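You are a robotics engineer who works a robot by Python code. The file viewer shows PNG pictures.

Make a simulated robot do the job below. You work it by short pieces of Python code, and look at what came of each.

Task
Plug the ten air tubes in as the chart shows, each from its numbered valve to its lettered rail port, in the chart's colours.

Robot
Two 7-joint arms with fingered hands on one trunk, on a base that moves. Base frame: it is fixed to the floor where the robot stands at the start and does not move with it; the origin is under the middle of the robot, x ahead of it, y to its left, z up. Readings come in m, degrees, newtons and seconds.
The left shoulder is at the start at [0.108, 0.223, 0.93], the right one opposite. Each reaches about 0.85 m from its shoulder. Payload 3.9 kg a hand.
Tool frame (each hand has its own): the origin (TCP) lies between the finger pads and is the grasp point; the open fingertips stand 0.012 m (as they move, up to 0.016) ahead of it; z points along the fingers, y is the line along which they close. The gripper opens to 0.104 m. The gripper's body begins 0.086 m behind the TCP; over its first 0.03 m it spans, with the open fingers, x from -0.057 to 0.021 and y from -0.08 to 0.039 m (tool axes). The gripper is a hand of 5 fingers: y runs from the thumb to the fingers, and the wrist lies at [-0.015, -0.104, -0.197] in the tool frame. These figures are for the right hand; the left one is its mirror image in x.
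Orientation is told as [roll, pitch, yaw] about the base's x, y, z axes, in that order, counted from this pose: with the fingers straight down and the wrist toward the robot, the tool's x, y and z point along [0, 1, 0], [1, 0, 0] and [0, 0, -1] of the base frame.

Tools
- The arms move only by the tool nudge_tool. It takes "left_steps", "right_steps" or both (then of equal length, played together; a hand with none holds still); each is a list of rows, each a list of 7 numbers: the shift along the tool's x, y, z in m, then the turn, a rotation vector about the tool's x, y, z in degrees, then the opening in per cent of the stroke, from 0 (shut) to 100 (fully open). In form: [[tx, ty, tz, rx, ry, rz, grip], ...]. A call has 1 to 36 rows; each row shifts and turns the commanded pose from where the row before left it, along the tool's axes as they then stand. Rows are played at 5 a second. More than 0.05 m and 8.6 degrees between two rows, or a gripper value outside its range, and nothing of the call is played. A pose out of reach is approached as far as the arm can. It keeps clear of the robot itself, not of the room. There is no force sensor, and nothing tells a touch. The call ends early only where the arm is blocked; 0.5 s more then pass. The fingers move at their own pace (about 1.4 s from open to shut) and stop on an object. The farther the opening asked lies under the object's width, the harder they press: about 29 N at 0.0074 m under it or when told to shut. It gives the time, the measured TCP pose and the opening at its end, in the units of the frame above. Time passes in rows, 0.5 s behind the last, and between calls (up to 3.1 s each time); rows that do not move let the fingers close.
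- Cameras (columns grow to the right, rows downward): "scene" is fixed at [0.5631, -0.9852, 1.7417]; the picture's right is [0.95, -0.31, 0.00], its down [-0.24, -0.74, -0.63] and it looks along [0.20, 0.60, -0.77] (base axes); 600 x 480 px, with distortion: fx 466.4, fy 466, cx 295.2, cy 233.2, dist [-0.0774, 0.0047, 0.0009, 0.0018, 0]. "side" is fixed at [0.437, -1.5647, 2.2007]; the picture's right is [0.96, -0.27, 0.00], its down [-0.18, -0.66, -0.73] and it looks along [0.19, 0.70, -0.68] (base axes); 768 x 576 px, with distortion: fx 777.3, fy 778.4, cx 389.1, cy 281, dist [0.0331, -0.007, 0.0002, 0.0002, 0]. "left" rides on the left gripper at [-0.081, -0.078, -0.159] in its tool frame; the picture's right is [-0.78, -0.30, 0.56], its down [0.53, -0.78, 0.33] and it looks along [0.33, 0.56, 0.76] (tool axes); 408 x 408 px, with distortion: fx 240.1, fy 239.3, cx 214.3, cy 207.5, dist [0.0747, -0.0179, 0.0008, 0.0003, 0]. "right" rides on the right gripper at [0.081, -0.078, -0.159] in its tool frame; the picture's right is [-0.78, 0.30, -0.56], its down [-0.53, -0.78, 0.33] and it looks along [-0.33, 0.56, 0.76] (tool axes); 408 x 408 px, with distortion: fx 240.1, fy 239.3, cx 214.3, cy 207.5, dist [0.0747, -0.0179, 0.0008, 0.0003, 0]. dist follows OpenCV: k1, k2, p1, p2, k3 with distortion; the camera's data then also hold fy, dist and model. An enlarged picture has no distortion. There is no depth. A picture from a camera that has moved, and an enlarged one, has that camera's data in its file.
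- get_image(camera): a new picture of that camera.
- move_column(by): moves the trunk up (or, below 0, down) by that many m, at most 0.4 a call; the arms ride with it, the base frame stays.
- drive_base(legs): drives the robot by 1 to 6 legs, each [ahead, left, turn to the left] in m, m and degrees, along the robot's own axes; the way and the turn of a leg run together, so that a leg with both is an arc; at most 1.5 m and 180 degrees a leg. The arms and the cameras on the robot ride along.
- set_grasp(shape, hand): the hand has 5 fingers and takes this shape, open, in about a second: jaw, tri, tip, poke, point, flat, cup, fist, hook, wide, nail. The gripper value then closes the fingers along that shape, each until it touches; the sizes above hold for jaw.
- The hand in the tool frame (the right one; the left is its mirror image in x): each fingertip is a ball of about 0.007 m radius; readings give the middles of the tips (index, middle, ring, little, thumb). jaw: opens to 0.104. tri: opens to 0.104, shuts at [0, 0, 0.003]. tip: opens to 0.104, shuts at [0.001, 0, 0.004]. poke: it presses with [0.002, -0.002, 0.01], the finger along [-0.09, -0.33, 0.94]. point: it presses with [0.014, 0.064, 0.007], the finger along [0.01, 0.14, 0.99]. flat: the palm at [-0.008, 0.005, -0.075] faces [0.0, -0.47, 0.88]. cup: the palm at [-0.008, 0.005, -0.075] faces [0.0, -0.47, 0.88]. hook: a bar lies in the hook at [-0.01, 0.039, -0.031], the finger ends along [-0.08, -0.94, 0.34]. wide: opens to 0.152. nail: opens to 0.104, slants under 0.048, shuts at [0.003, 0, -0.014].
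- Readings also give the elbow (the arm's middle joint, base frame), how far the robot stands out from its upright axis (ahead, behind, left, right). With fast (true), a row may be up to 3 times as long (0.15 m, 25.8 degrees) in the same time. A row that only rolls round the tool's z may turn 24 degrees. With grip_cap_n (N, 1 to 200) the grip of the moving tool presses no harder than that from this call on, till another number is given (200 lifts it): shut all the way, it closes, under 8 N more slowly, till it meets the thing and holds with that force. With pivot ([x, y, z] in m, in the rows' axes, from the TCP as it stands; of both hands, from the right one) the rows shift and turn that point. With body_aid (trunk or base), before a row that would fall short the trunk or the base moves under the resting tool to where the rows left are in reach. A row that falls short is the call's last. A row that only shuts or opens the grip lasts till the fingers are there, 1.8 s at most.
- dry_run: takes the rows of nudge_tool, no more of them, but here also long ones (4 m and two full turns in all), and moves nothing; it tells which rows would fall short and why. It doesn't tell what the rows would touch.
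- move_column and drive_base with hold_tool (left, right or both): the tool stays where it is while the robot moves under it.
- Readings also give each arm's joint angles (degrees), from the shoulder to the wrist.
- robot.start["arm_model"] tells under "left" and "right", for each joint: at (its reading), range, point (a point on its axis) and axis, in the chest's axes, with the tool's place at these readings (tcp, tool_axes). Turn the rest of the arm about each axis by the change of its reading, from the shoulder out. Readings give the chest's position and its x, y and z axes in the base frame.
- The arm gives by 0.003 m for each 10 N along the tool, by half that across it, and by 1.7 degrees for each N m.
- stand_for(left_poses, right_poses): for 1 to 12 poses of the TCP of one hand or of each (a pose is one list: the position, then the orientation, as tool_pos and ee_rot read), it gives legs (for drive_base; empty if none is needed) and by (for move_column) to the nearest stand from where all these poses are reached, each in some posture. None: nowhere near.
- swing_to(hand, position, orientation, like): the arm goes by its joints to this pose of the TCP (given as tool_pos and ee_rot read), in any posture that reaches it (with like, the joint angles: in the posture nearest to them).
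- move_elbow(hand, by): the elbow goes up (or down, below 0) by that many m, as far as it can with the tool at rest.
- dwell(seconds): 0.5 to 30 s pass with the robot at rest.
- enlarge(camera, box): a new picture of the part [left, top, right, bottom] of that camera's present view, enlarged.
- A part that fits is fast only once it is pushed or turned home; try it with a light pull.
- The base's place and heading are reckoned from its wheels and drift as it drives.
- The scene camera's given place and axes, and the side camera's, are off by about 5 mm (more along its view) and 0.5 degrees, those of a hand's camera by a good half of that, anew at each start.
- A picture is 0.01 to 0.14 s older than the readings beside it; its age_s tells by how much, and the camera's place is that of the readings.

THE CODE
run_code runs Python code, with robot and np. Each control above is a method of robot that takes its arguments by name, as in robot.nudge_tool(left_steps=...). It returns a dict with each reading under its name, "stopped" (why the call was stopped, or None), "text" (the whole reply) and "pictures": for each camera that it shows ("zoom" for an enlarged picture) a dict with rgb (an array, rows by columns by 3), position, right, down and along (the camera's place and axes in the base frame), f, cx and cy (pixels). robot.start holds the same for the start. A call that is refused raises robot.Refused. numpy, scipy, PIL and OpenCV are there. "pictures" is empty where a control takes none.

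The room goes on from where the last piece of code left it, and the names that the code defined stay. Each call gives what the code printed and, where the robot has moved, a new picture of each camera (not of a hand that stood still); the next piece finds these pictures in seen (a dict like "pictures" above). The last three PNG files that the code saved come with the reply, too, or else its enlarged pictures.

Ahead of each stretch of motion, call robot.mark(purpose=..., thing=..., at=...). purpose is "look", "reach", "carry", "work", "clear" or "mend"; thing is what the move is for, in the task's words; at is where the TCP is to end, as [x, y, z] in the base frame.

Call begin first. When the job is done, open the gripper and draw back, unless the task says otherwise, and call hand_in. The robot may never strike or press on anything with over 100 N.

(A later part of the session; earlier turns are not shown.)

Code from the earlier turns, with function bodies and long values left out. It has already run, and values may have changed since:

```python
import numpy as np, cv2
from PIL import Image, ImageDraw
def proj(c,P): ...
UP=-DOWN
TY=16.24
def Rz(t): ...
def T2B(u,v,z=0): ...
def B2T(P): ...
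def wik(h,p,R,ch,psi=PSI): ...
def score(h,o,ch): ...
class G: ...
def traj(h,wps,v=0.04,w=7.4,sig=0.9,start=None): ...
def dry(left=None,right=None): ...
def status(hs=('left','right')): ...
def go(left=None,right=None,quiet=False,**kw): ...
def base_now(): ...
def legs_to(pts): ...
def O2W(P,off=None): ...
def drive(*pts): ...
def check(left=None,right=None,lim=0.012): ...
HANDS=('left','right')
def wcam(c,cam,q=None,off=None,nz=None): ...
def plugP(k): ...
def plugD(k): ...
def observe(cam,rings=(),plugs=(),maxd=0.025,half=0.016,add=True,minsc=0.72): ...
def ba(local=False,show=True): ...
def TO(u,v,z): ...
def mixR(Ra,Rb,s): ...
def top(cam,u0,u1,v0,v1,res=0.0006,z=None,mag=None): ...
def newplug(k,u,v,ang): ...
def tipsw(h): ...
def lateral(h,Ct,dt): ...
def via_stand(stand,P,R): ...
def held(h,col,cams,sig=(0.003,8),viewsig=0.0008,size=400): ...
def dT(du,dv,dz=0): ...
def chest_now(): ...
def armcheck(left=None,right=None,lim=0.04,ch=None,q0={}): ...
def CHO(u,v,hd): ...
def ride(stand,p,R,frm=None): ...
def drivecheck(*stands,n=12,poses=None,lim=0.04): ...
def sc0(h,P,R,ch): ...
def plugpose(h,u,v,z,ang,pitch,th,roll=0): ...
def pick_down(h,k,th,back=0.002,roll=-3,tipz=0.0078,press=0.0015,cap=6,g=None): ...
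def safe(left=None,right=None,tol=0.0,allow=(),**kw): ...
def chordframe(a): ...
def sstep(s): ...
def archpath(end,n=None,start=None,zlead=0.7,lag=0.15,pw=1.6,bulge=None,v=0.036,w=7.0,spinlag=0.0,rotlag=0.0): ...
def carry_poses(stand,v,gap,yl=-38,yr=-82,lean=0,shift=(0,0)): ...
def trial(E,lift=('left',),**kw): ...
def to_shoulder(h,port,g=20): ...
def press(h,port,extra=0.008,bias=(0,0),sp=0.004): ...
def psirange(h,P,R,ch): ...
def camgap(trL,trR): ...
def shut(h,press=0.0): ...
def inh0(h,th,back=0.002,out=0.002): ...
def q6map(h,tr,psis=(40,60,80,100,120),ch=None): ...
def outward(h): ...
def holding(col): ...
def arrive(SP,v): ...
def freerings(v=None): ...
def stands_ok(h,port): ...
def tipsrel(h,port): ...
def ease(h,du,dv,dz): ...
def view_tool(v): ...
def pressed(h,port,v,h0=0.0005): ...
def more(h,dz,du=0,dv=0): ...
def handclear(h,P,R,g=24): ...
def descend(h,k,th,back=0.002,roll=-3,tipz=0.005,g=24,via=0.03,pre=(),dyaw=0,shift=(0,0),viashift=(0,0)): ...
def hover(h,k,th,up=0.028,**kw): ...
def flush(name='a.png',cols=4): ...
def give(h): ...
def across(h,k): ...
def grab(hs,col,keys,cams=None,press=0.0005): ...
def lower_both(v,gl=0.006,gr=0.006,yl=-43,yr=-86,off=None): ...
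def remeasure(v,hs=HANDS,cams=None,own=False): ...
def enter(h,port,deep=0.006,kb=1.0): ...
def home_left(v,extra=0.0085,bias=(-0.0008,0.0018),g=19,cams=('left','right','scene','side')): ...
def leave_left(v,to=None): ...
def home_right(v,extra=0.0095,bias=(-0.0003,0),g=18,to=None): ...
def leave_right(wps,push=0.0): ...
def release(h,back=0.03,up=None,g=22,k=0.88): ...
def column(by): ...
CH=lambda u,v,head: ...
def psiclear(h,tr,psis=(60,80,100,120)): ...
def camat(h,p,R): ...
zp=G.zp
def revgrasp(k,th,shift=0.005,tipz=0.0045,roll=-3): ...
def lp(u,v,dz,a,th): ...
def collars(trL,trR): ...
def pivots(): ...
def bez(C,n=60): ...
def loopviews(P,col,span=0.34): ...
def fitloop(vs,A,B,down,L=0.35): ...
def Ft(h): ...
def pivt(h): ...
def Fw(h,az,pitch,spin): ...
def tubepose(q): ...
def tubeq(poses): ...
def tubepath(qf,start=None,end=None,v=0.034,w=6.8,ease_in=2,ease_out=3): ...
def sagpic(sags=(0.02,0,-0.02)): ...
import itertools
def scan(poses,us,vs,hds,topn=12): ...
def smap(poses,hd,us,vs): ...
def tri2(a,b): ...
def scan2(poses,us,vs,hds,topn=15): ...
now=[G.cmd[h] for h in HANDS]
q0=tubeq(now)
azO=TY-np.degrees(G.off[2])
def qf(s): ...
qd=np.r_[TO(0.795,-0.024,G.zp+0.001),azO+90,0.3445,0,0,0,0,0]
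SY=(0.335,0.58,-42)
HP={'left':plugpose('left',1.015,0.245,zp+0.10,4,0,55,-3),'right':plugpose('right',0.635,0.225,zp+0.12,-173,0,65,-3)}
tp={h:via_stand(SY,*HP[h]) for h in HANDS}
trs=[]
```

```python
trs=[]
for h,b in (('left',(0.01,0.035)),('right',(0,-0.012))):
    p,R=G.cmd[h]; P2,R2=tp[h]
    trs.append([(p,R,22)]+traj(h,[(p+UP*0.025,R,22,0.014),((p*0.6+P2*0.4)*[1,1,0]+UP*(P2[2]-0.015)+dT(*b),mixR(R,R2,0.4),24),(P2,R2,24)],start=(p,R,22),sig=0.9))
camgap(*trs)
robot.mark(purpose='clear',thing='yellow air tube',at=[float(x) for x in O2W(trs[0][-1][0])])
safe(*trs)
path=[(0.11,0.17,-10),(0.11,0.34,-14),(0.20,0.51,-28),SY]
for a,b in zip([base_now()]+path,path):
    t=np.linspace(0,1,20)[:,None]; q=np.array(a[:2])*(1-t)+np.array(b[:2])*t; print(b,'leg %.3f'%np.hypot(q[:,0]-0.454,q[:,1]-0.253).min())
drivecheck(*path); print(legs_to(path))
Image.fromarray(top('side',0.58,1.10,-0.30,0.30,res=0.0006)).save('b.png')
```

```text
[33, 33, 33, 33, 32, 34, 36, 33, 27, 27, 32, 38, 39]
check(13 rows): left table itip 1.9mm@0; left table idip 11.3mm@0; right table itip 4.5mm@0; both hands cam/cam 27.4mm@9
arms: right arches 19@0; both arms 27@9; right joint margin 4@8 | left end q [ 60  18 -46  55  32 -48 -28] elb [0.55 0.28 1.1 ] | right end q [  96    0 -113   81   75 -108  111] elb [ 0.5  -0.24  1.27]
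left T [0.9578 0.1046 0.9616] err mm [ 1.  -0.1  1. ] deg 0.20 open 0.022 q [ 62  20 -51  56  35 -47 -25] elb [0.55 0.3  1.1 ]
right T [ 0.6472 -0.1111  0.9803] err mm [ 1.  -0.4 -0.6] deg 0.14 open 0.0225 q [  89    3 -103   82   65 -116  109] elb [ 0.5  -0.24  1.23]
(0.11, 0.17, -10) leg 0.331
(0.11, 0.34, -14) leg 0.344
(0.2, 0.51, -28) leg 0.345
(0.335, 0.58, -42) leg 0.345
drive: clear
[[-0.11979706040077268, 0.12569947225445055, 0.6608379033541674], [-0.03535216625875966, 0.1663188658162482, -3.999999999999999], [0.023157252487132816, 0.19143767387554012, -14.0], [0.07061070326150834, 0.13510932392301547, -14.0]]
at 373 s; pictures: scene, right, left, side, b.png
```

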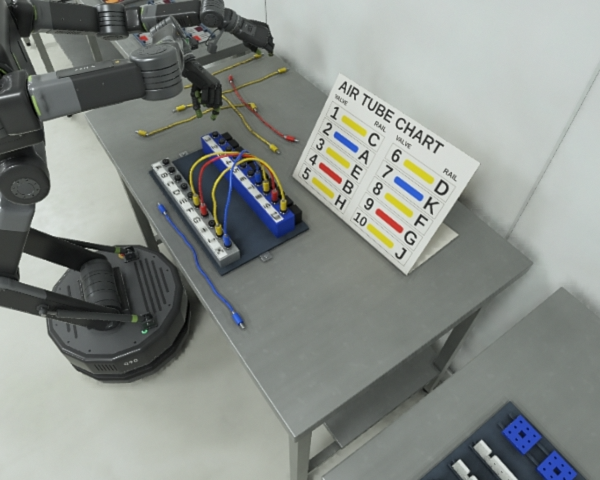

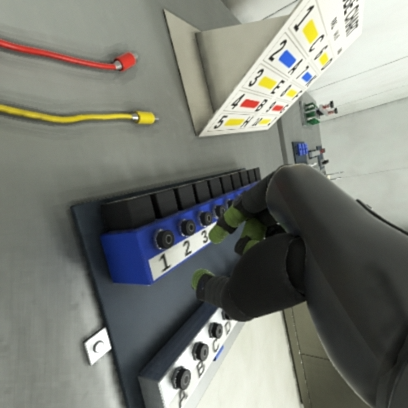

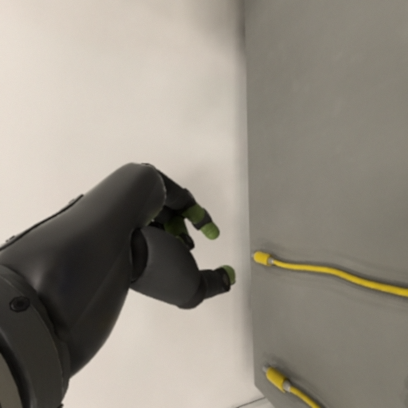

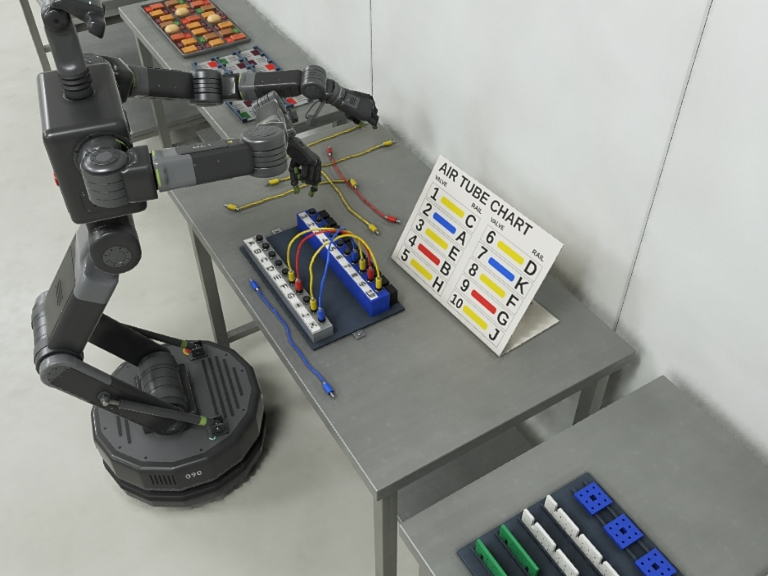

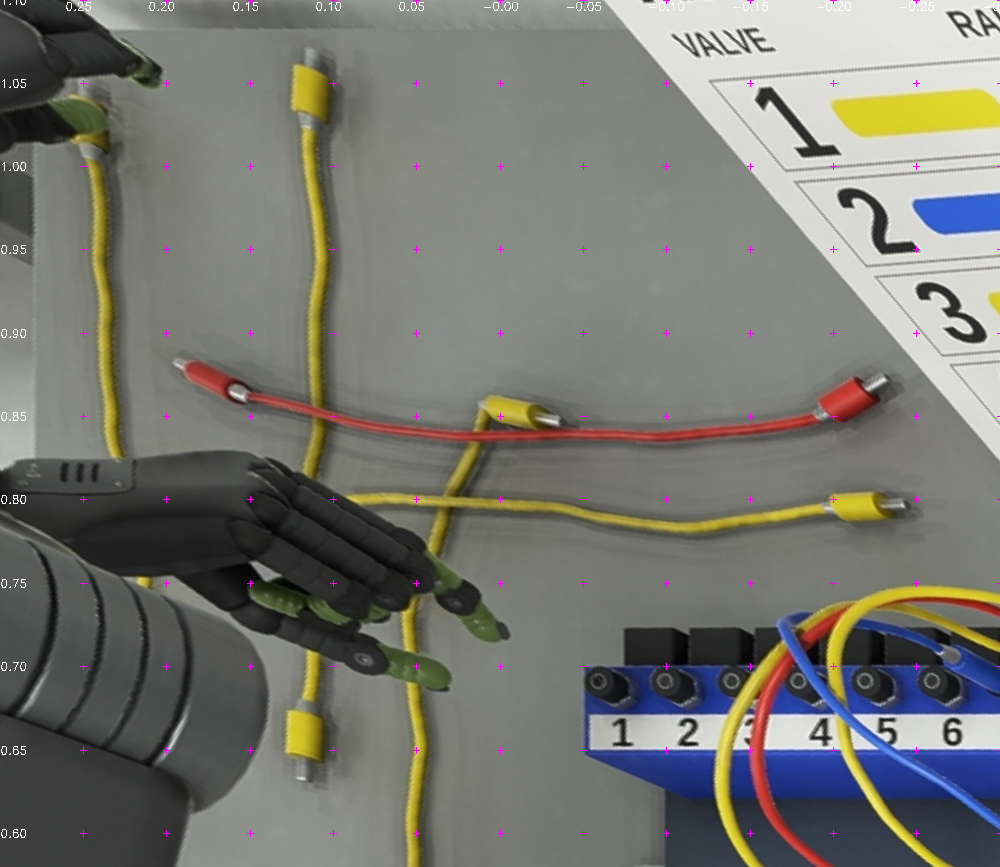

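```python
path=[(0.095,0.17,-10),(0.095,0.36,-15),(0.195,0.525,-29),SY]
robot.mark(purpose='reach',thing='yellow air tube for valve 6 to rail port D',at=[float(x) for x in T2B(0.642,0.22,G.zp)])
drive(*path); status()
G.ims=[]
print([k for k in G.PL]); 
for h,k in (('left','Y1f'),('right','Y1n')):
    c=robot.get_image(camera=h)['pictures'][h]; print(h,proj(wcam(c,h),[plugP(k)]))
G.ims=[top('left',0.85,1.10,0.08,0.33,res=0.0004),top('right',0.48,0.80,0.0,0.32,res=0.0005)]; flush('a.png',2)
```

```text
base [  0.326   0.591 -40.54 ] None
left T [1.0087 0.266  0.9629] err mm [0. 0. 0.] deg 0.00 open 0.022 q [ 62  20 -51  56  35 -47 -25] elb [0.76 0.64 1.11]
right T [0.633  0.2392 0.9798] err mm [0. 0. 0.] deg 0.00 open 0.0225 q [  89    3 -103   82   65 -116  109] elb [0.44 0.2  1.23]
['Y1n', 'Y1f', 'Y2n', 'Y2f', 'Y3n', 'Y3f', 'Y4l', 'Y4r', 'R1l', 'R1r', 'Y5l', 'Y5r', 'B1l', 'B1r', 'B2l', 'B2r', 'R2n', 'R2f', 'Y6n', 'Y6f', 'Y6n2', 'Y6f2', 'Y6n3', 'B2r2', 'Y6f3', 'R2f2', 'B1r2', 'Y3k', 'Y5r3', 'Y5l3', 'Y5r4', 'Y5l4', 'R1r4', 'R1l4']
left [[302.9317 244.3668]]
right [[113.5865 244.9634]]
at 378 s; pictures: scene, right, left, side, a.png
```

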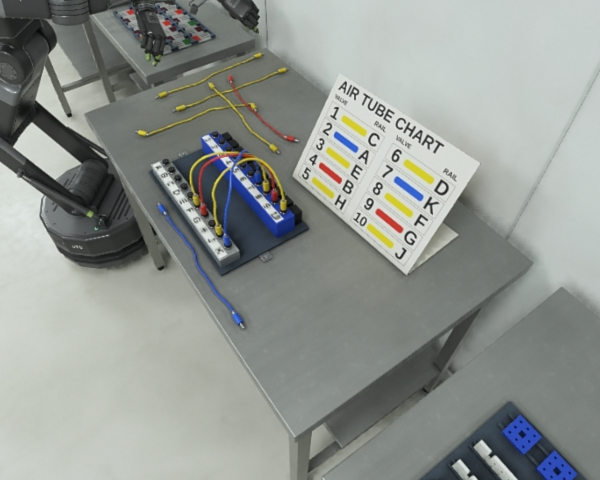

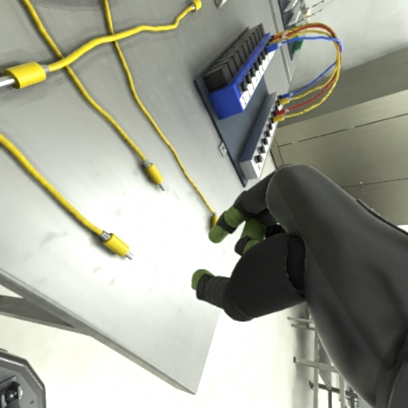

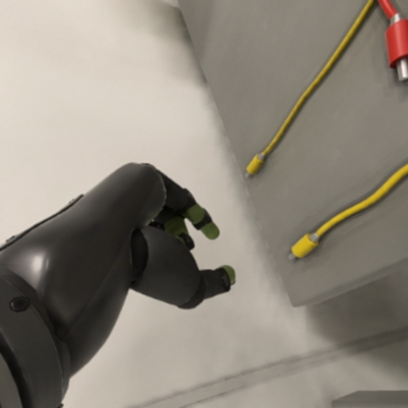

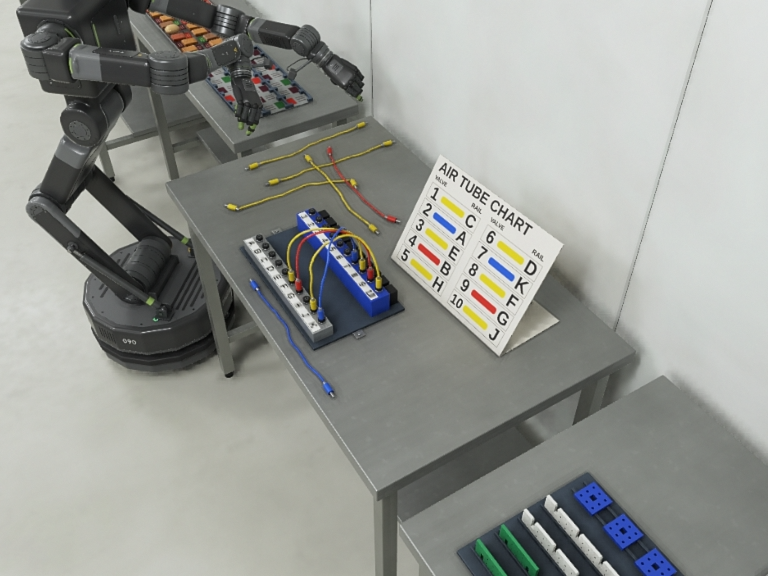

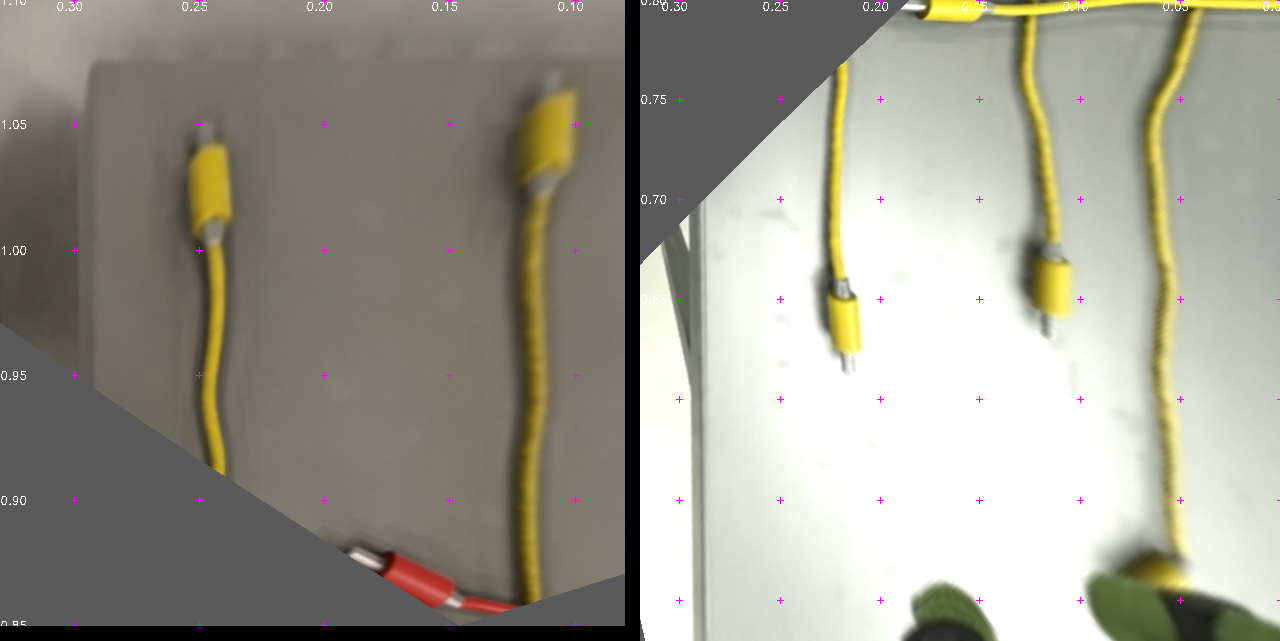

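```python
G.ims=[]
newplug('Y5l5',0.796,0.166,90)
for cam in ('scene','side'): observe(cam,plugs=['Y1n','Y1f','Y5l5'],maxd=0.012)
observe('left',plugs=['Y1f','Y2f'],maxd=0.015); observe('right',plugs=['Y1n','Y2n','Y5l5'],maxd=0.015)
ba(local=True); flush('a.png',6)
for k in ('Y1n','Y1f','Y5l5'): print(k,B2T(plugP(k)).round(4),round(np.degrees(G.PL[k][2])-TY,1))
ch=chest_now(); chW=(O2W(ch[0]),Rz(G.off[2])@ch[1])
for th in (63,66,69): print(th,[psirange('right',*plugpose('right',0.642,0.220,zp,a,0,th,-3),chW) for a in (-176,-173,-170)])
trL,PL_=descend('left','Y1f',55,g=24,via=0.035,dyaw=0,back=0.001,tipz=0.005)
trR,PR_=descend('right','Y1n',66,g=24,via=0.035,dyaw=3,back=0.001,tipz=0.0045)
print(len(trL),len(trR)); camgap(trL,trR); check(trL,trR); armcheck(trL,trR); o=dry(trL,trR)
```

```text
scene Y1n(-0.1,0.1,-0.6deg) rim 0.55 Y1f(1.3,1.7,-3.1deg) rim 0.37 REJECTED Y5l5(1.8,1.3,-1.9deg) rim 0.68
side Y1n(-0.4,-0.2,-0.5deg) rim 0.55 Y1f(1.3,1.8,-2.9deg) rim 0.39 REJECTED Y5l5(1.7,1.4,-2.0deg) rim 0.71
left Y1f(-2.1,1.5,1.6deg) rim 0.84 Y2f(-0.9,1.2,2.2deg) rim 0.63
right Y1n(-1.4,-2.7,-0.0deg) rim 0.75 Y2n(-1.6,1.7,-4.0deg) rim 0.51 Y5l5(0.3,0.5,-2.7deg) rim 0.87
off [ 4.6 -3.9] -0.21 rms 0.73
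 nz left [0.5 0.  0.2] [ 0.    0.06 -0.01]
 nz right [-0.8  0.1  0.5] [0.4  0.75 0.47]
Y1n [0.6418 0.2201 0.8575] -176.0
Y1f [1.0234 0.2545 0.8575] 4.8
Y5l5 [0.7987 0.1677 0.8575] 87.6
63 [(np.float64(1.098452157782242), (90, 140)), (np.float64(1.1514351497459396), (90, 140)), (np.float64(1.204903233510179), (5, 140))]
66 [(np.float64(1.2089587335362182), (90, 140)), (np.float64(1.262518832714744), (90, 140)), (np.float64(1.3168289359541556), (0, 140))]
69 [(np.float64(1.3186222890541803), (0, 140)), (np.float64(1.3729654666295044), (0, 140)), (np.float64(1.4283422239395152), (0, 140))]
7 8
[37, 42, 39, 35, 34, 32, 31, 30]
check(8 rows): both hands cam/cam 31.0mm@7; left table ttip -1.5mm@6; right table ttip -3.4mm@7; left table idip 10.0mm@6; right table idip 8.9mm@7
arms: right joint margin 7@0; both arms 31@7 | left end q [ 60  13 -54  36  37 -30 -31] elb [0.74 0.6  1.09] | right end q [  82   -2 -118   68   66  -98  112] elb [0.46 0.22 1.19]
dry(8 rows): every row is in reach
left fingertips at the last pose, as now bent (base frame): [[0.912, 0.517, 0.856], [0.882, 0.534, 0.902], [0.888, 0.54, 0.917], [0.893, 0.544, 0.93], [0.897, 0.554, 0.855]]
right fingertips at the last pose, as now bent (base frame): [[0.554, 0.38, 0.854], [0.556, 0.408, 0.905], [0.544, 0.406, 0.918], [0.536, 0.405, 0.929], [0.539, 0.416, 0.855]]
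at 378 s; pictures: scene, side, a.png
```

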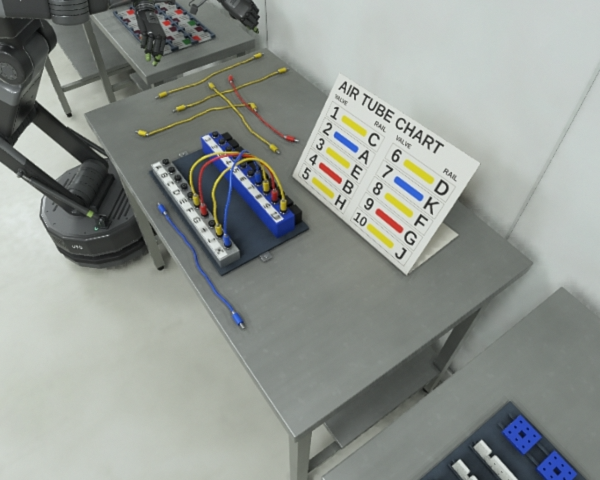

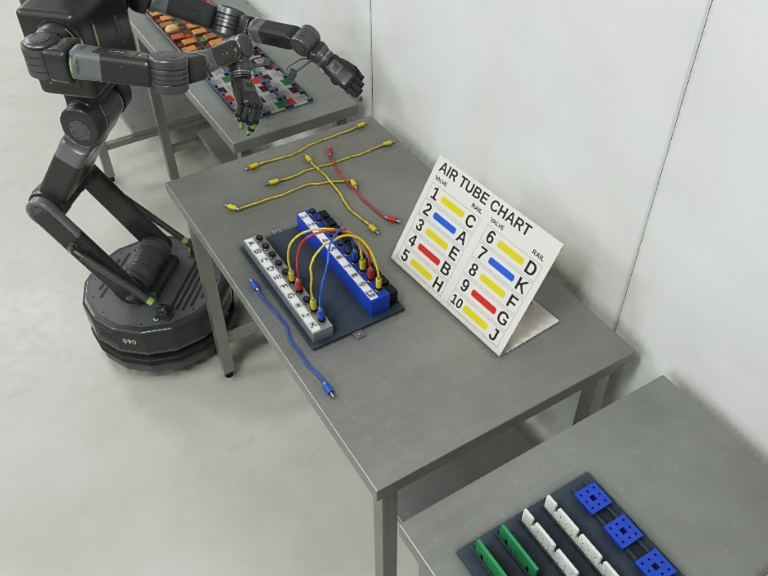

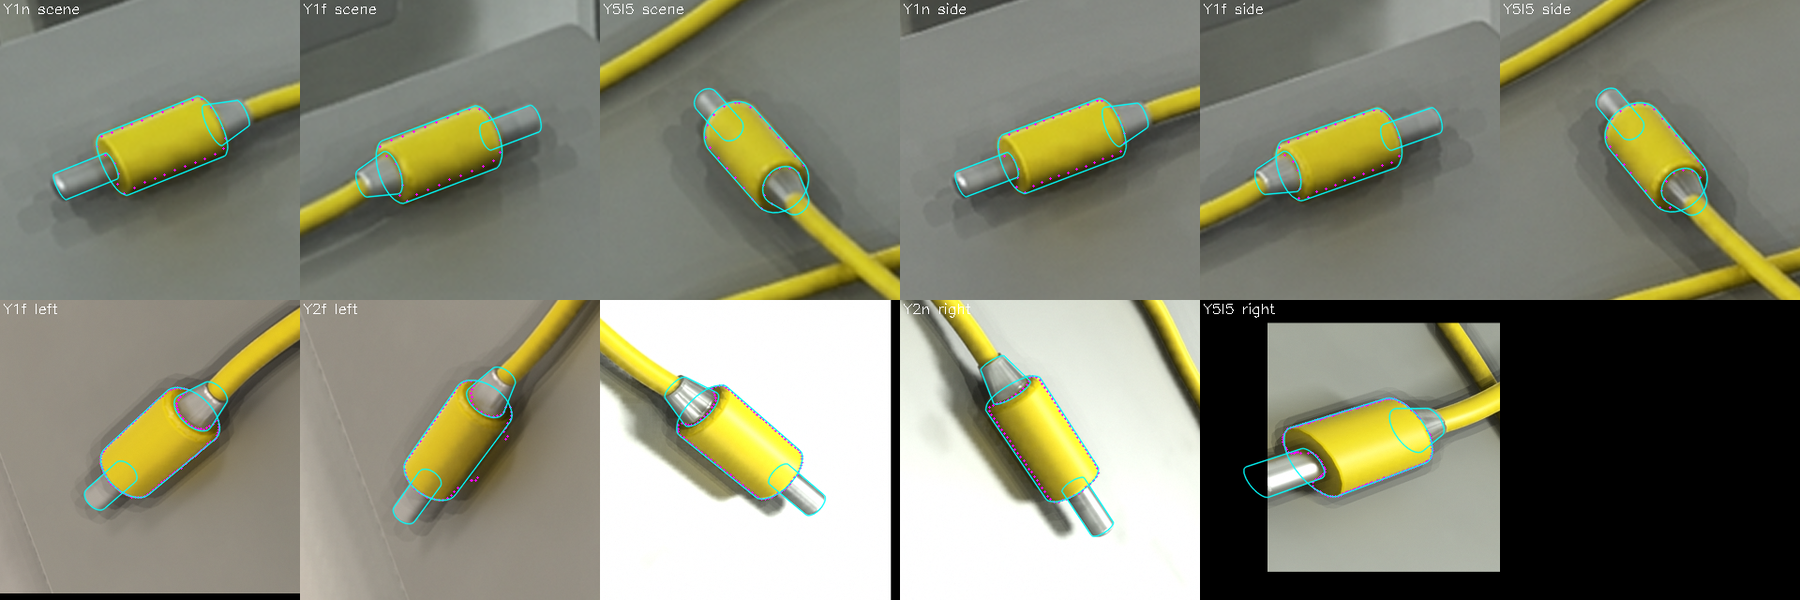

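```python
print(G.views[-1].keys(),[ (w['cam'],w['stand']) for w in G.views[-5:]],G.stand)
G.views=[w for w in G.views if not(w['stand']==G.stand and w['cam'] in HANDS)]
newplug('Y2n2',0.659,0.117,-179); newplug('Y1f2',1.024,0.246,4)
G.ims=[]
for cam in ('scene','side'): observe(cam,plugs=['Y1f2','Y2n2'],maxd=0.012)
observe('left',plugs=['Y1f2'],maxd=0.02); observe('right',plugs=['Y1n','Y2n2','Y5l5'],maxd=0.02)
ba(local=True); flush('a.png',4)
for k in ('Y1n','Y1f2','Y2n2','Y5l5'): print(k,B2T(plugP(k)).round(4),round(np.degrees(G.PL[k][2])-TY,1))
```

```text
dict_keys(['cam', 'stand', 'c', 'obs', 'nz']) [('side', 12), ('scene', 13), ('side', 13), ('left', 13), ('right', 13)] 13
scene Y1f2(1.4,0.7,-3.6deg) rim 0.35 REJECTED Y2n2(-0.4,-0.5,-2.9deg) rim 0.53
side Y1f2(1.3,0.7,-2.8deg) rim 0.44 REJECTED Y2n2(-0.6,-0.4,-1.1deg) rim 0.45 REJECTED
left Y1f2(-2.2,7.9,1.4deg) rim 0.84
right Y1n(-0.8,3.5,0.1deg) rim 0.76 Y2n2(0.0,3.6,-3.4deg) rim 0.49 Y5l5(-1.2,4.9,-0.0deg) rim 0.88
off [-0.3 -8.7] -0.85 rms 0.17
 nz left [0.3 0.  0.1] [ 0.    0.03 -0.01]
 nz right [-0.1  0.   0.1] [-0.01 -0.    0.02]
Y1n [0.6418 0.2201 0.8575] -176.0
Y1f2 [1.024  0.2464 0.8575] 4.2
Y2n2 [0.6586 0.1167 0.8575] -182.0
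Y5l5 [0.7981 0.1673 0.8575] 86.9
at 378 s; pictures: a.png
```

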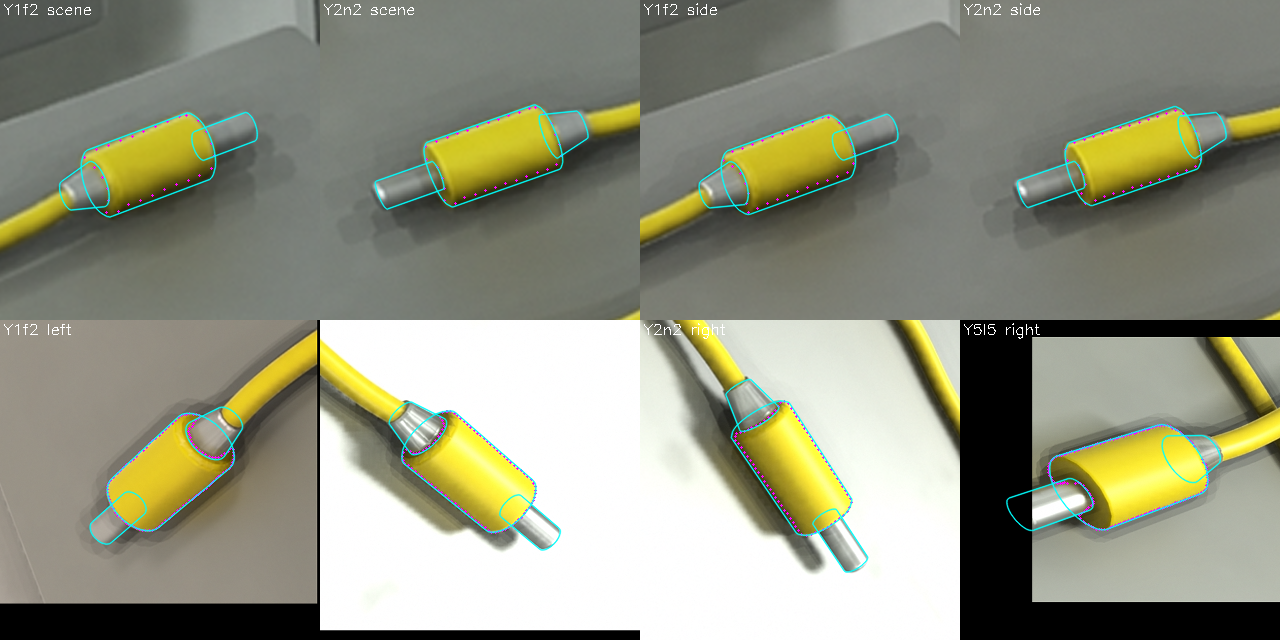

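```python
trL,PL_=descend('left','Y1f2',55,g=24,via=0.035,dyaw=-1,back=0.001,tipz=0.0045)
trR,PR_=descend('right','Y1n',65,g=24,via=0.035,dyaw=2,back=0.001,tipz=0.0048)
camgap(trL,trR); o=dry(trL,trR)
robot.mark(purpose='reach',thing='yellow air tube for valve 6 to rail port D',at=[float(x) for x in PR_])
safe(trL,trR,grip_cap_n=8)
G.ims=[]
good=True
for h,k in (('left','Y1f2'),('right','Y1n')):
    al=[round((t-plugP(k))@plugD(k)*1000,1) for t in tipsw(h)]; print(h,'along',al); good&=abs(np.mean(al))<5 and abs(across(h,k))<0.004
if good: ok=grab(HANDS,'Y',{'left':'Y1f2','right':'Y1n'}); print(ok,[outward(h) for h in HANDS])
flush('a.png',3)
```

```text
[37, 40, 37, 33, 31, 30, 29, 28]
dry(8 rows): every row is in reach
left fingertips at the last pose, as now bent (base frame): [[0.912, 0.517, 0.855], [0.882, 0.534, 0.901], [0.889, 0.54, 0.917], [0.894, 0.544, 0.929], [0.897, 0.554, 0.854]]
right fingertips at the last pose, as now bent (base frame): [[0.553, 0.382, 0.856], [0.556, 0.411, 0.906], [0.544, 0.41, 0.919], [0.537, 0.408, 0.93], [0.539, 0.418, 0.856]]
check(8 rows): both hands cam/cam 28.7mm@7; left table ttip -2.3mm@6; right table ttip -2.3mm@7; left table idip 9.2mm@6; right table idip 10.6mm@7
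arms: right joint margin 6@0; both arms 29@7 | left end q [ 60  13 -53  35  39 -30 -33] elb [0.74 0.6  1.09] | right end q [  82   -4 -118   67   66  -99  111] elb [0.46 0.22 1.19]
left T [1.0157 0.2587 0.8596] err mm [ 0.4 -2.3  1. ] deg 0.20 open 0.0236 q [ 60  12 -52  34  38 -30 -34] elb [0.73 0.6  1.09]
right T [0.6382 0.2298 0.8625] err mm [-0.7  0.2  3.6] deg 0.23 open 0.0215 q [  78   -1 -111   68   59 -104  109] elb [0.45 0.22 1.17]
left along [np.float64(-1.8), np.float64(1.3)]
right along [np.float64(0.1), np.float64(2.2)]
left give 1.0 across -2.5 tips [np.float64(7.1), np.float64(7.4)]
NOT DOWN
False [np.float64(0.0032740619376948232), np.float64(-0.001976303582049808)]
at 380 s; pictures: scene, right, left, side
```

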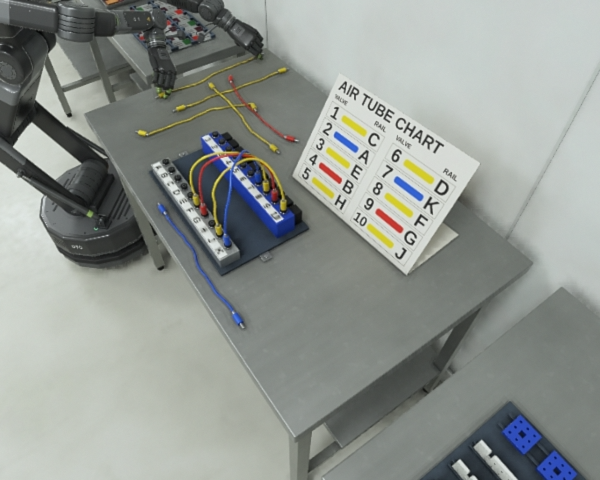

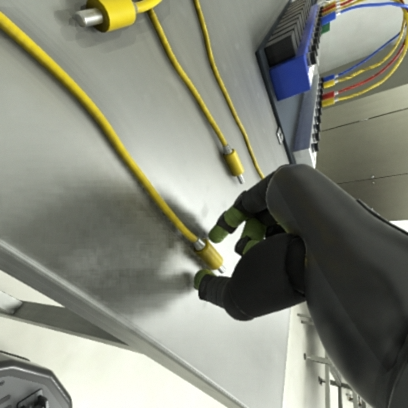

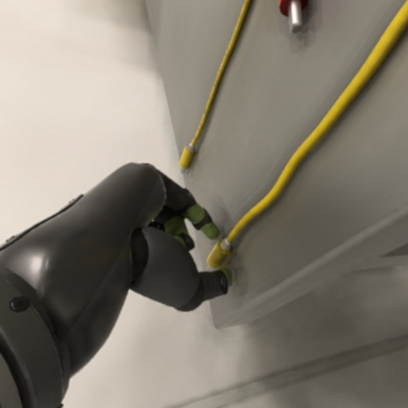

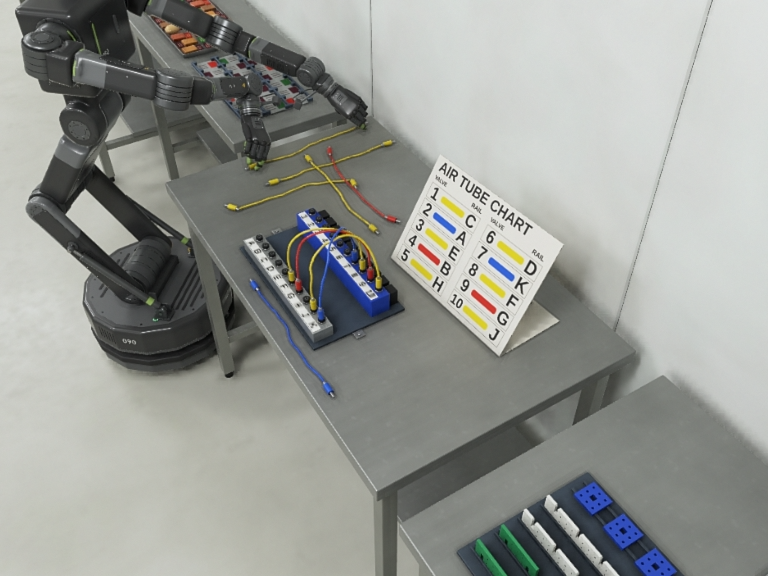

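```python
print('right give %.1f across %.1f'%(give('right')*1000,across('right','Y1n')*1000),[round((t[2]-G.zt)*1000,1) for t in tipsw('right')])
p,R=G.cmd['left']; s=-R[:,1]*0.0015-UP*0.0018
go(left=[(p+s*0.6,R,0),(p+s,R,0),(p+s,R,0),(p+s,R,0)],right=shut('right',0.0),grip_cap_n=8)
G.ims=[]
for h in HANDS: held(h,'Y',(h,'scene','side'),sig=(0.002,4)); lateral(h,*G.inh[h])
flush('a.png',3)
```

```text
right give 3.6 across 1.3 [np.float64(8.2), np.float64(8.9)]
left T [1.0159 0.2583 0.8613] err mm [ 1.2 -4.   4.6] deg 0.56 open 0.0053 q [ 59  12 -52  35  38 -29 -34] elb [0.73 0.6  1.09]
right T [0.6386 0.2296 0.8633] err mm [-0.3  0.1  4.5] deg 0.12 open 0.01 q [  78   -1 -112   68   59 -104  109] elb [0.45 0.22 1.17]
left in hand [-0.9 -0.3  5.7] theta 54.8 side -0.0 dirT [0.998 0.056 0.003] sd [0.6 0.7 0.6 1.3 0.9] shift [[-1.1, 0.6], [-0.3, 0.6], [-0.1, 0.7]] [180, 20, 21]
  plug against the tips: outward 2.5, along -0.1, across 1.5 mm
right in hand [-0.5 -2.7  6. ] theta 65.8 side 0.7 dirT [-0.993 -0.118  0.015] sd [0.5 0.7 0.6 0.9 0.7] shift [[0.2, -0.6], [-0.2, -0.2], [-0.0, -0.3]] [167, 43, 52]
  plug against the tips: outward 2.2, along 1.2, across 0.4 mm
at 382 s; pictures: scene, right, left, side, a.png
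```

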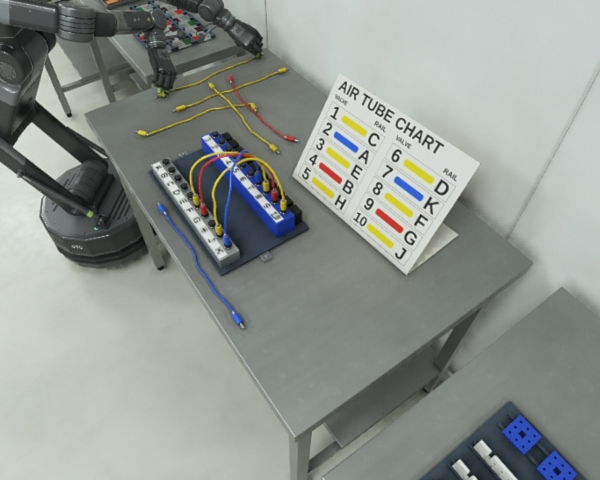

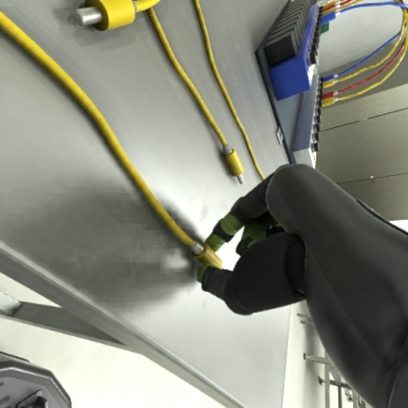

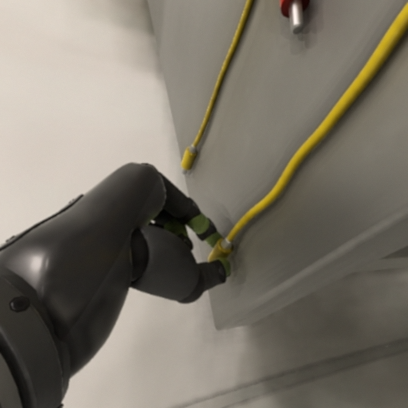

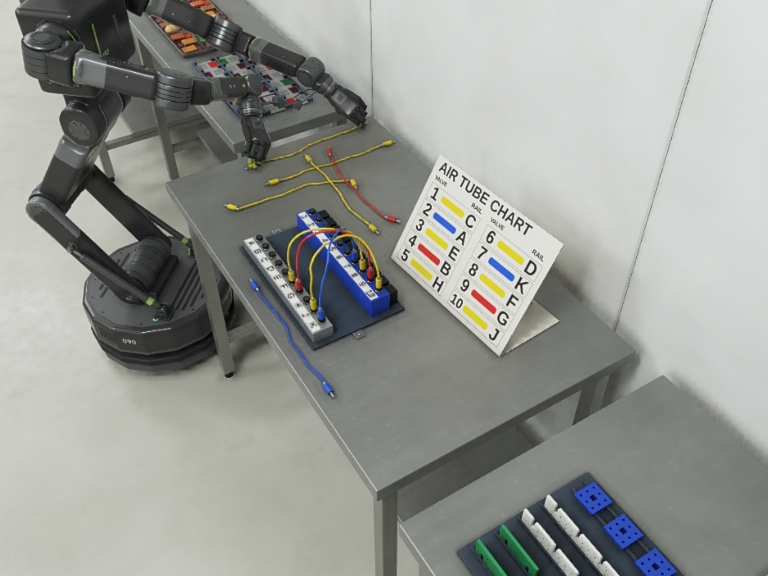

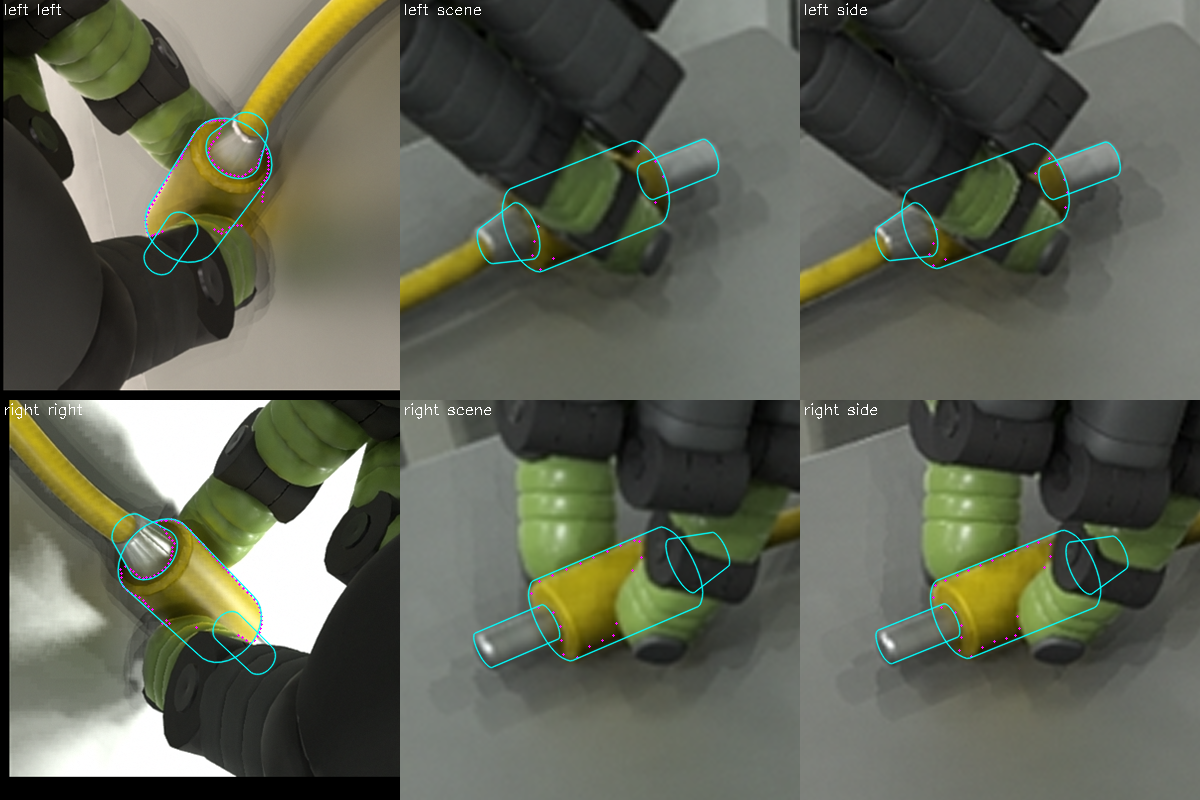

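```python
SP=(0.11,-0.03,-30)
E=carry_poses(SP,'6',0.085,yl=-50,yr=-84,shift=(0,0.035))
trs=trial(E,lift=HANDS,lag=0.1,zlead=0.6,spinlag=0.3); print(len(trs[0]))
camgap(*trs); q6map('left',trs[0]); q6map('right',trs[1],(60,80,100))
np.set_printoptions(linewidth=200,suppress=True)
print(tubeq([G.cmd[h] for h in HANDS]).round(3))
for a,b in zip(*trs): print(tubeq([a[:2],b[:2]]).round(3))
```

```text
arch path: 19 rows, span 0.384 -> 0.174, twist {'left': 64, 'right': 33}
check(21 rows): left table ttip 0.9mm@0; left table idip 11.9mm@0; right table ttip 2.8mm@0; both hands cam/cam 29.4mm@0
arms: both arms 29@0; left reach -1000@13; right joint margin 3@15 | left end q [ 53  16 -23  61  80 -70  10] elb [0.74 0.63 1.07] | right end q [  55   15  -92  121  -17 -108  164] elb [0.35 0.19 1.06]
left hand would fall short: row 8 (row 8: the arm is stretched; short by 0.017 m and 4.0 degrees; another posture of the arm reaches the last pose; with body_aid the robot looks for a place from which the rows are in reach)
21
[29, 29, 32, 42, 59, 79, 101, 123, 141, 160, 178, 195, 211, 225, 237, 221, 201, 179, 161, 150, 146]
40   32/ -32   33/ -35   45/ -44   64/ -53    none      none      none     99/ -68   97/ -65   92/ -63   90/ -63
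60   42/ -29   44/ -31   59/ -39   83/ -50    none      none      none    119/ -64  117/ -58  111/ -54  108/ -53
80   53/ -24   55/ -26   75/ -33  103/ -48    none      none      none    140/ -60  139/ -52  133/ -46  129/ -44
100   63/ -19   66/ -20   92/ -27  124/ -45    none      none      none    162/ -58  163/ -48  159/ -40  156/ -38
120   74/ -13   79/ -14  115/ -21  146/ -43    none      none      none   -176/ -58 -172/ -48 -172/ -39 -173/ -36
60   17/-118   18/-120   20/-121   24/-126   27/-128   28/-126   24/-123   13/-118   -2/-113  -16/-108  -21/-106
80   39/-113   39/-114   41/-115   45/-118   47/-118   47/-116   41/-113   29/-111   14/-111   -1/-111   -7/-111
100   58/-105   58/-105   59/-104   62/-105   63/-105   61/-102   54/-100   42/-101   28/-104   14/-109    9/-110
[ 0.725  0.469  0.852 20.791  0.346 -0.002  0.19  -0.819 -3.011  3.03 ]
[ 0.725  0.469  0.857 20.791  0.346 -0.002  0.19  -0.819 -3.011  3.03 ]
[ 0.725  0.469  0.864 20.791  0.346 -0.002  0.19  -0.819 -3.011  3.03 ]
[ 0.725  0.469  0.87  20.791  0.346 -0.001  1.325  0.331 -3.     2.975]
[ 0.725  0.469  0.885 20.792  0.345  0.001  4.625  3.671 -2.968  2.817]
[ 0.724  0.469  0.909 20.377  0.341  0.004  9.988  9.1   -2.916  2.565]
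[ 0.718  0.47   0.933 17.426  0.335  0.007 15.769 14.953 -2.859  2.299]
[ 0.711  0.471  0.956 14.476  0.328  0.01  21.552 20.806 -2.803  2.044]
[ 0.705  0.472  0.976 11.542  0.319  0.012 27.304 26.627 -2.92   1.714]
[ 0.7    0.473  0.992  9.03   0.312  0.015 32.231 31.612 -7.871 -1.036]
[  0.694   0.474   1.007   6.462   0.303   0.017  37.267  36.706 -12.932  -3.834]
[  0.689   0.475   1.02    3.838   0.293   0.018  42.415  41.912 -18.108  -6.678]
[  0.683   0.476   1.031   1.156   0.283   0.02   47.677  47.233 -23.4    -9.569]
[  0.677   0.476   1.038  -1.582   0.271   0.021  53.051  52.666 -28.807 -12.502]
[  0.671   0.477   1.039  -4.374   0.259   0.023  58.535  58.209 -34.328 -15.473]
[  0.665   0.478   1.04   -7.218   0.246   0.023  64.121  63.855 -39.954 -18.477]
[  0.659   0.479   1.041 -10.107   0.231   0.024  69.799  69.592 -45.677 -21.506]
[  0.652   0.48    1.042 -13.033   0.216   0.024  75.554  75.406 -51.481 -24.549]
[  0.646   0.481   1.042 -15.987   0.2     0.023  81.367  81.279 -57.348 -27.596]
[  0.641   0.482   1.042 -18.436   0.186   0.023  86.191  86.152 -62.219 -30.102]
[  0.638   0.482   1.042 -19.897   0.177   0.022  89.072  89.062 -65.13  -31.59 ]
[  0.637   0.482   1.042 -20.368   0.174   0.022  90.     90.    -66.068 -32.068]
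at 382 s; pictures: scene, side
```

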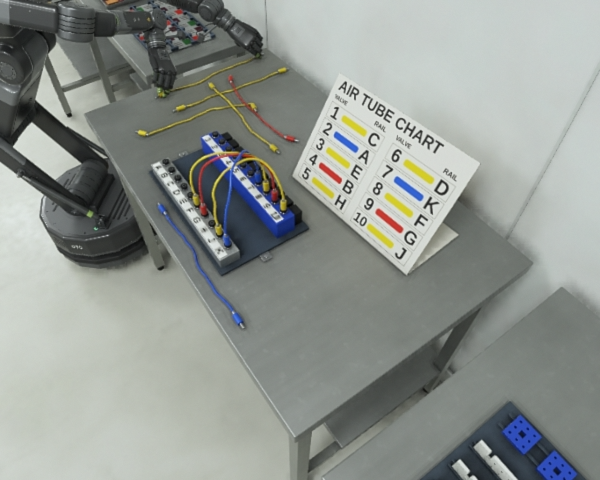

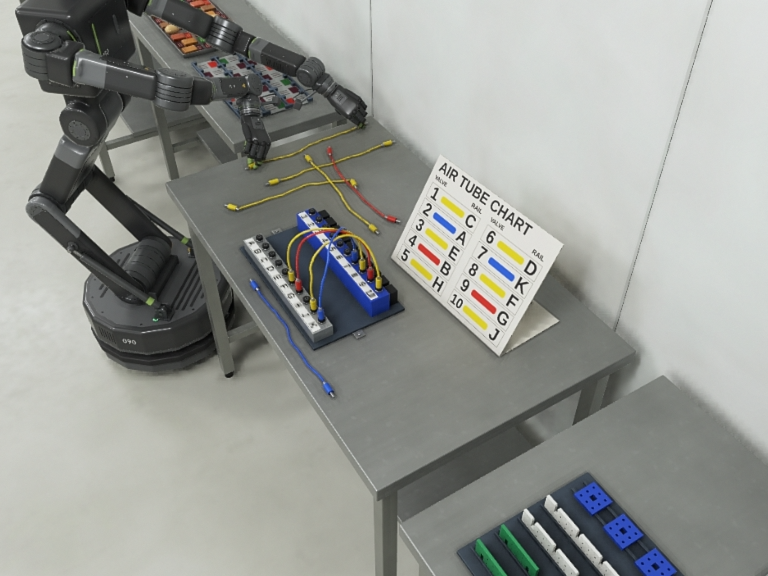

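```python
from scipy.special import ellipk,ellipe
_al=np.linspace(0.5,100,200); _m=np.sin(np.radians(_al/2))**2; _sp=2*ellipe(_m)/ellipk(_m)-1      # pinned elastica: span over length
def liftq(q0,q1,ec=1.0,ea=1.0,es=(1.0,1.0),lead=9,bulge=(0,0),zl=0.62,hold0=0.1):
    a1=np.interp(-q1[4]/q0[4],-_sp,_al)
    def qf(s):
        q=q0.copy(); t=np.clip((s-hold0)/(1-hold0),0,1)
        al=a1*np.clip((s-0.04)/0.96,0,1); q[4]=q0[4]*np.interp(al,np.r_[0,_al],np.r_[1,_sp])
        ld=lead*min(1,s/0.1)*(1-s**2)
        q[6:8]=q0[6:8]*(1-s)+(al/a1)*q1[6:8]+ld
        q[:2]=q0[:2]+(q1[:2]-q0[:2])*t**ec+dT(*bulge)[:2]*np.sin(np.pi*t)
        q[3]=q0[3]+(q1[3]-q0[3])*t**ea; q[5]=q0[5]+(q1[5]-q0[5])*s
        zs=0.010*min(1,s/0.03)+0.045*np.sin(np.radians(min(q[6],45)))
        q[2]=q0[2]+zs+(q1[2]-q0[2]-0.010-0.045*np.sin(np.radians(45)))*sstep(np.clip((s-0.08)/(zl-0.08),0,1))
        for i in range(2): q[8+i]=q0[8+i]+(q1[8+i]-q0[8+i])*np.clip((s-0.15)/0.85,0,1)**es[i]
        return q
    return qf
def pathscore(qf,n=13,psis={'left':(30,110),'right':(50,135)}):
    ch=chest_now(); out=[]
    for s in np.linspace(0.05,0.95,n):
        P=tubepose(qf(s)); r=[]
        for h,(p,R) in zip(HANDS,P):
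            o=wik(h,p,R,ch)
            if o is None: r.append(-9); continue
            sc=score(h,o,ch)[:72]; k=(o[3][:72]>=psis[h][0])&(o[3][:72]<=psis[h][1]); r.append(sc[k].max())
        out.append(r)
    return np.array(out)
now=[G.cmd[h] for h in HANDS]; q0=tubeq(now); q1=tubeq([E[h] for h in HANDS])
best_=[]
for ec,ea,el,bu in itertools.product((0.6,0.8,1.0),(0.7,1.0,1.5),(0.7,1.0,1.4),((0,0),(-0.03,0),(-0.03,0.03),(0,0.03),(-0.05,0.02))):
    sc=pathscore(liftq(q0,q1,ec,ea,(el,1.0),bulge=bu)); best_.append((round(sc.min(),2),round(sc[:,0].min(),2),round(sc[:,1].min(),2),ec,ea,el,bu))
best_.sort(reverse=True)
for b in best_[:14]: print(b)
```

```text
(np.float64(0.69), np.float64(0.81), np.float64(0.69), 0.6, 1.5, 1.4, (0, 0))
(np.float64(0.69), np.float64(0.81), np.float64(0.69), 0.6, 1.5, 1.0, (0, 0))
(np.float64(0.69), np.float64(0.81), np.float64(0.69), 0.6, 1.5, 0.7, (0, 0))
(np.float64(0.59), np.float64(0.98), np.float64(0.59), 0.6, 1.5, 1.4, (-0.03, 0))
(np.float64(0.59), np.float64(0.98), np.float64(0.59), 0.6, 1.5, 1.0, (-0.03, 0))
(np.float64(0.59), np.float64(0.98), np.float64(0.59), 0.6, 1.5, 0.7, (-0.03, 0))
(np.float64(0.52), np.float64(0.95), np.float64(0.52), 0.6, 1.5, 1.4, (0, 0.03))
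(np.float64(0.52), np.float64(0.95), np.float64(0.52), 0.6, 1.5, 1.0, (0, 0.03))
(np.float64(0.52), np.float64(0.95), np.float64(0.52), 0.6, 1.5, 0.7, (0, 0.03))
(np.float64(0.49), np.float64(1.1), np.float64(0.49), 0.6, 1.5, 1.4, (-0.03, 0.03))
(np.float64(0.49), np.float64(1.1), np.float64(0.49), 0.6, 1.5, 1.0, (-0.03, 0.03))
(np.float64(0.49), np.float64(1.1), np.float64(0.49), 0.6, 1.5, 0.7, (-0.03, 0.03))
(np.float64(0.47), np.float64(0.47), np.float64(0.67), 0.8, 1.5, 1.4, (-0.03, 0))
(np.float64(0.47), np.float64(0.47), np.float64(0.67), 0.8, 1.5, 1.0, (-0.03, 0))
at 382 s; pictures: none, as the robot has not moved
```

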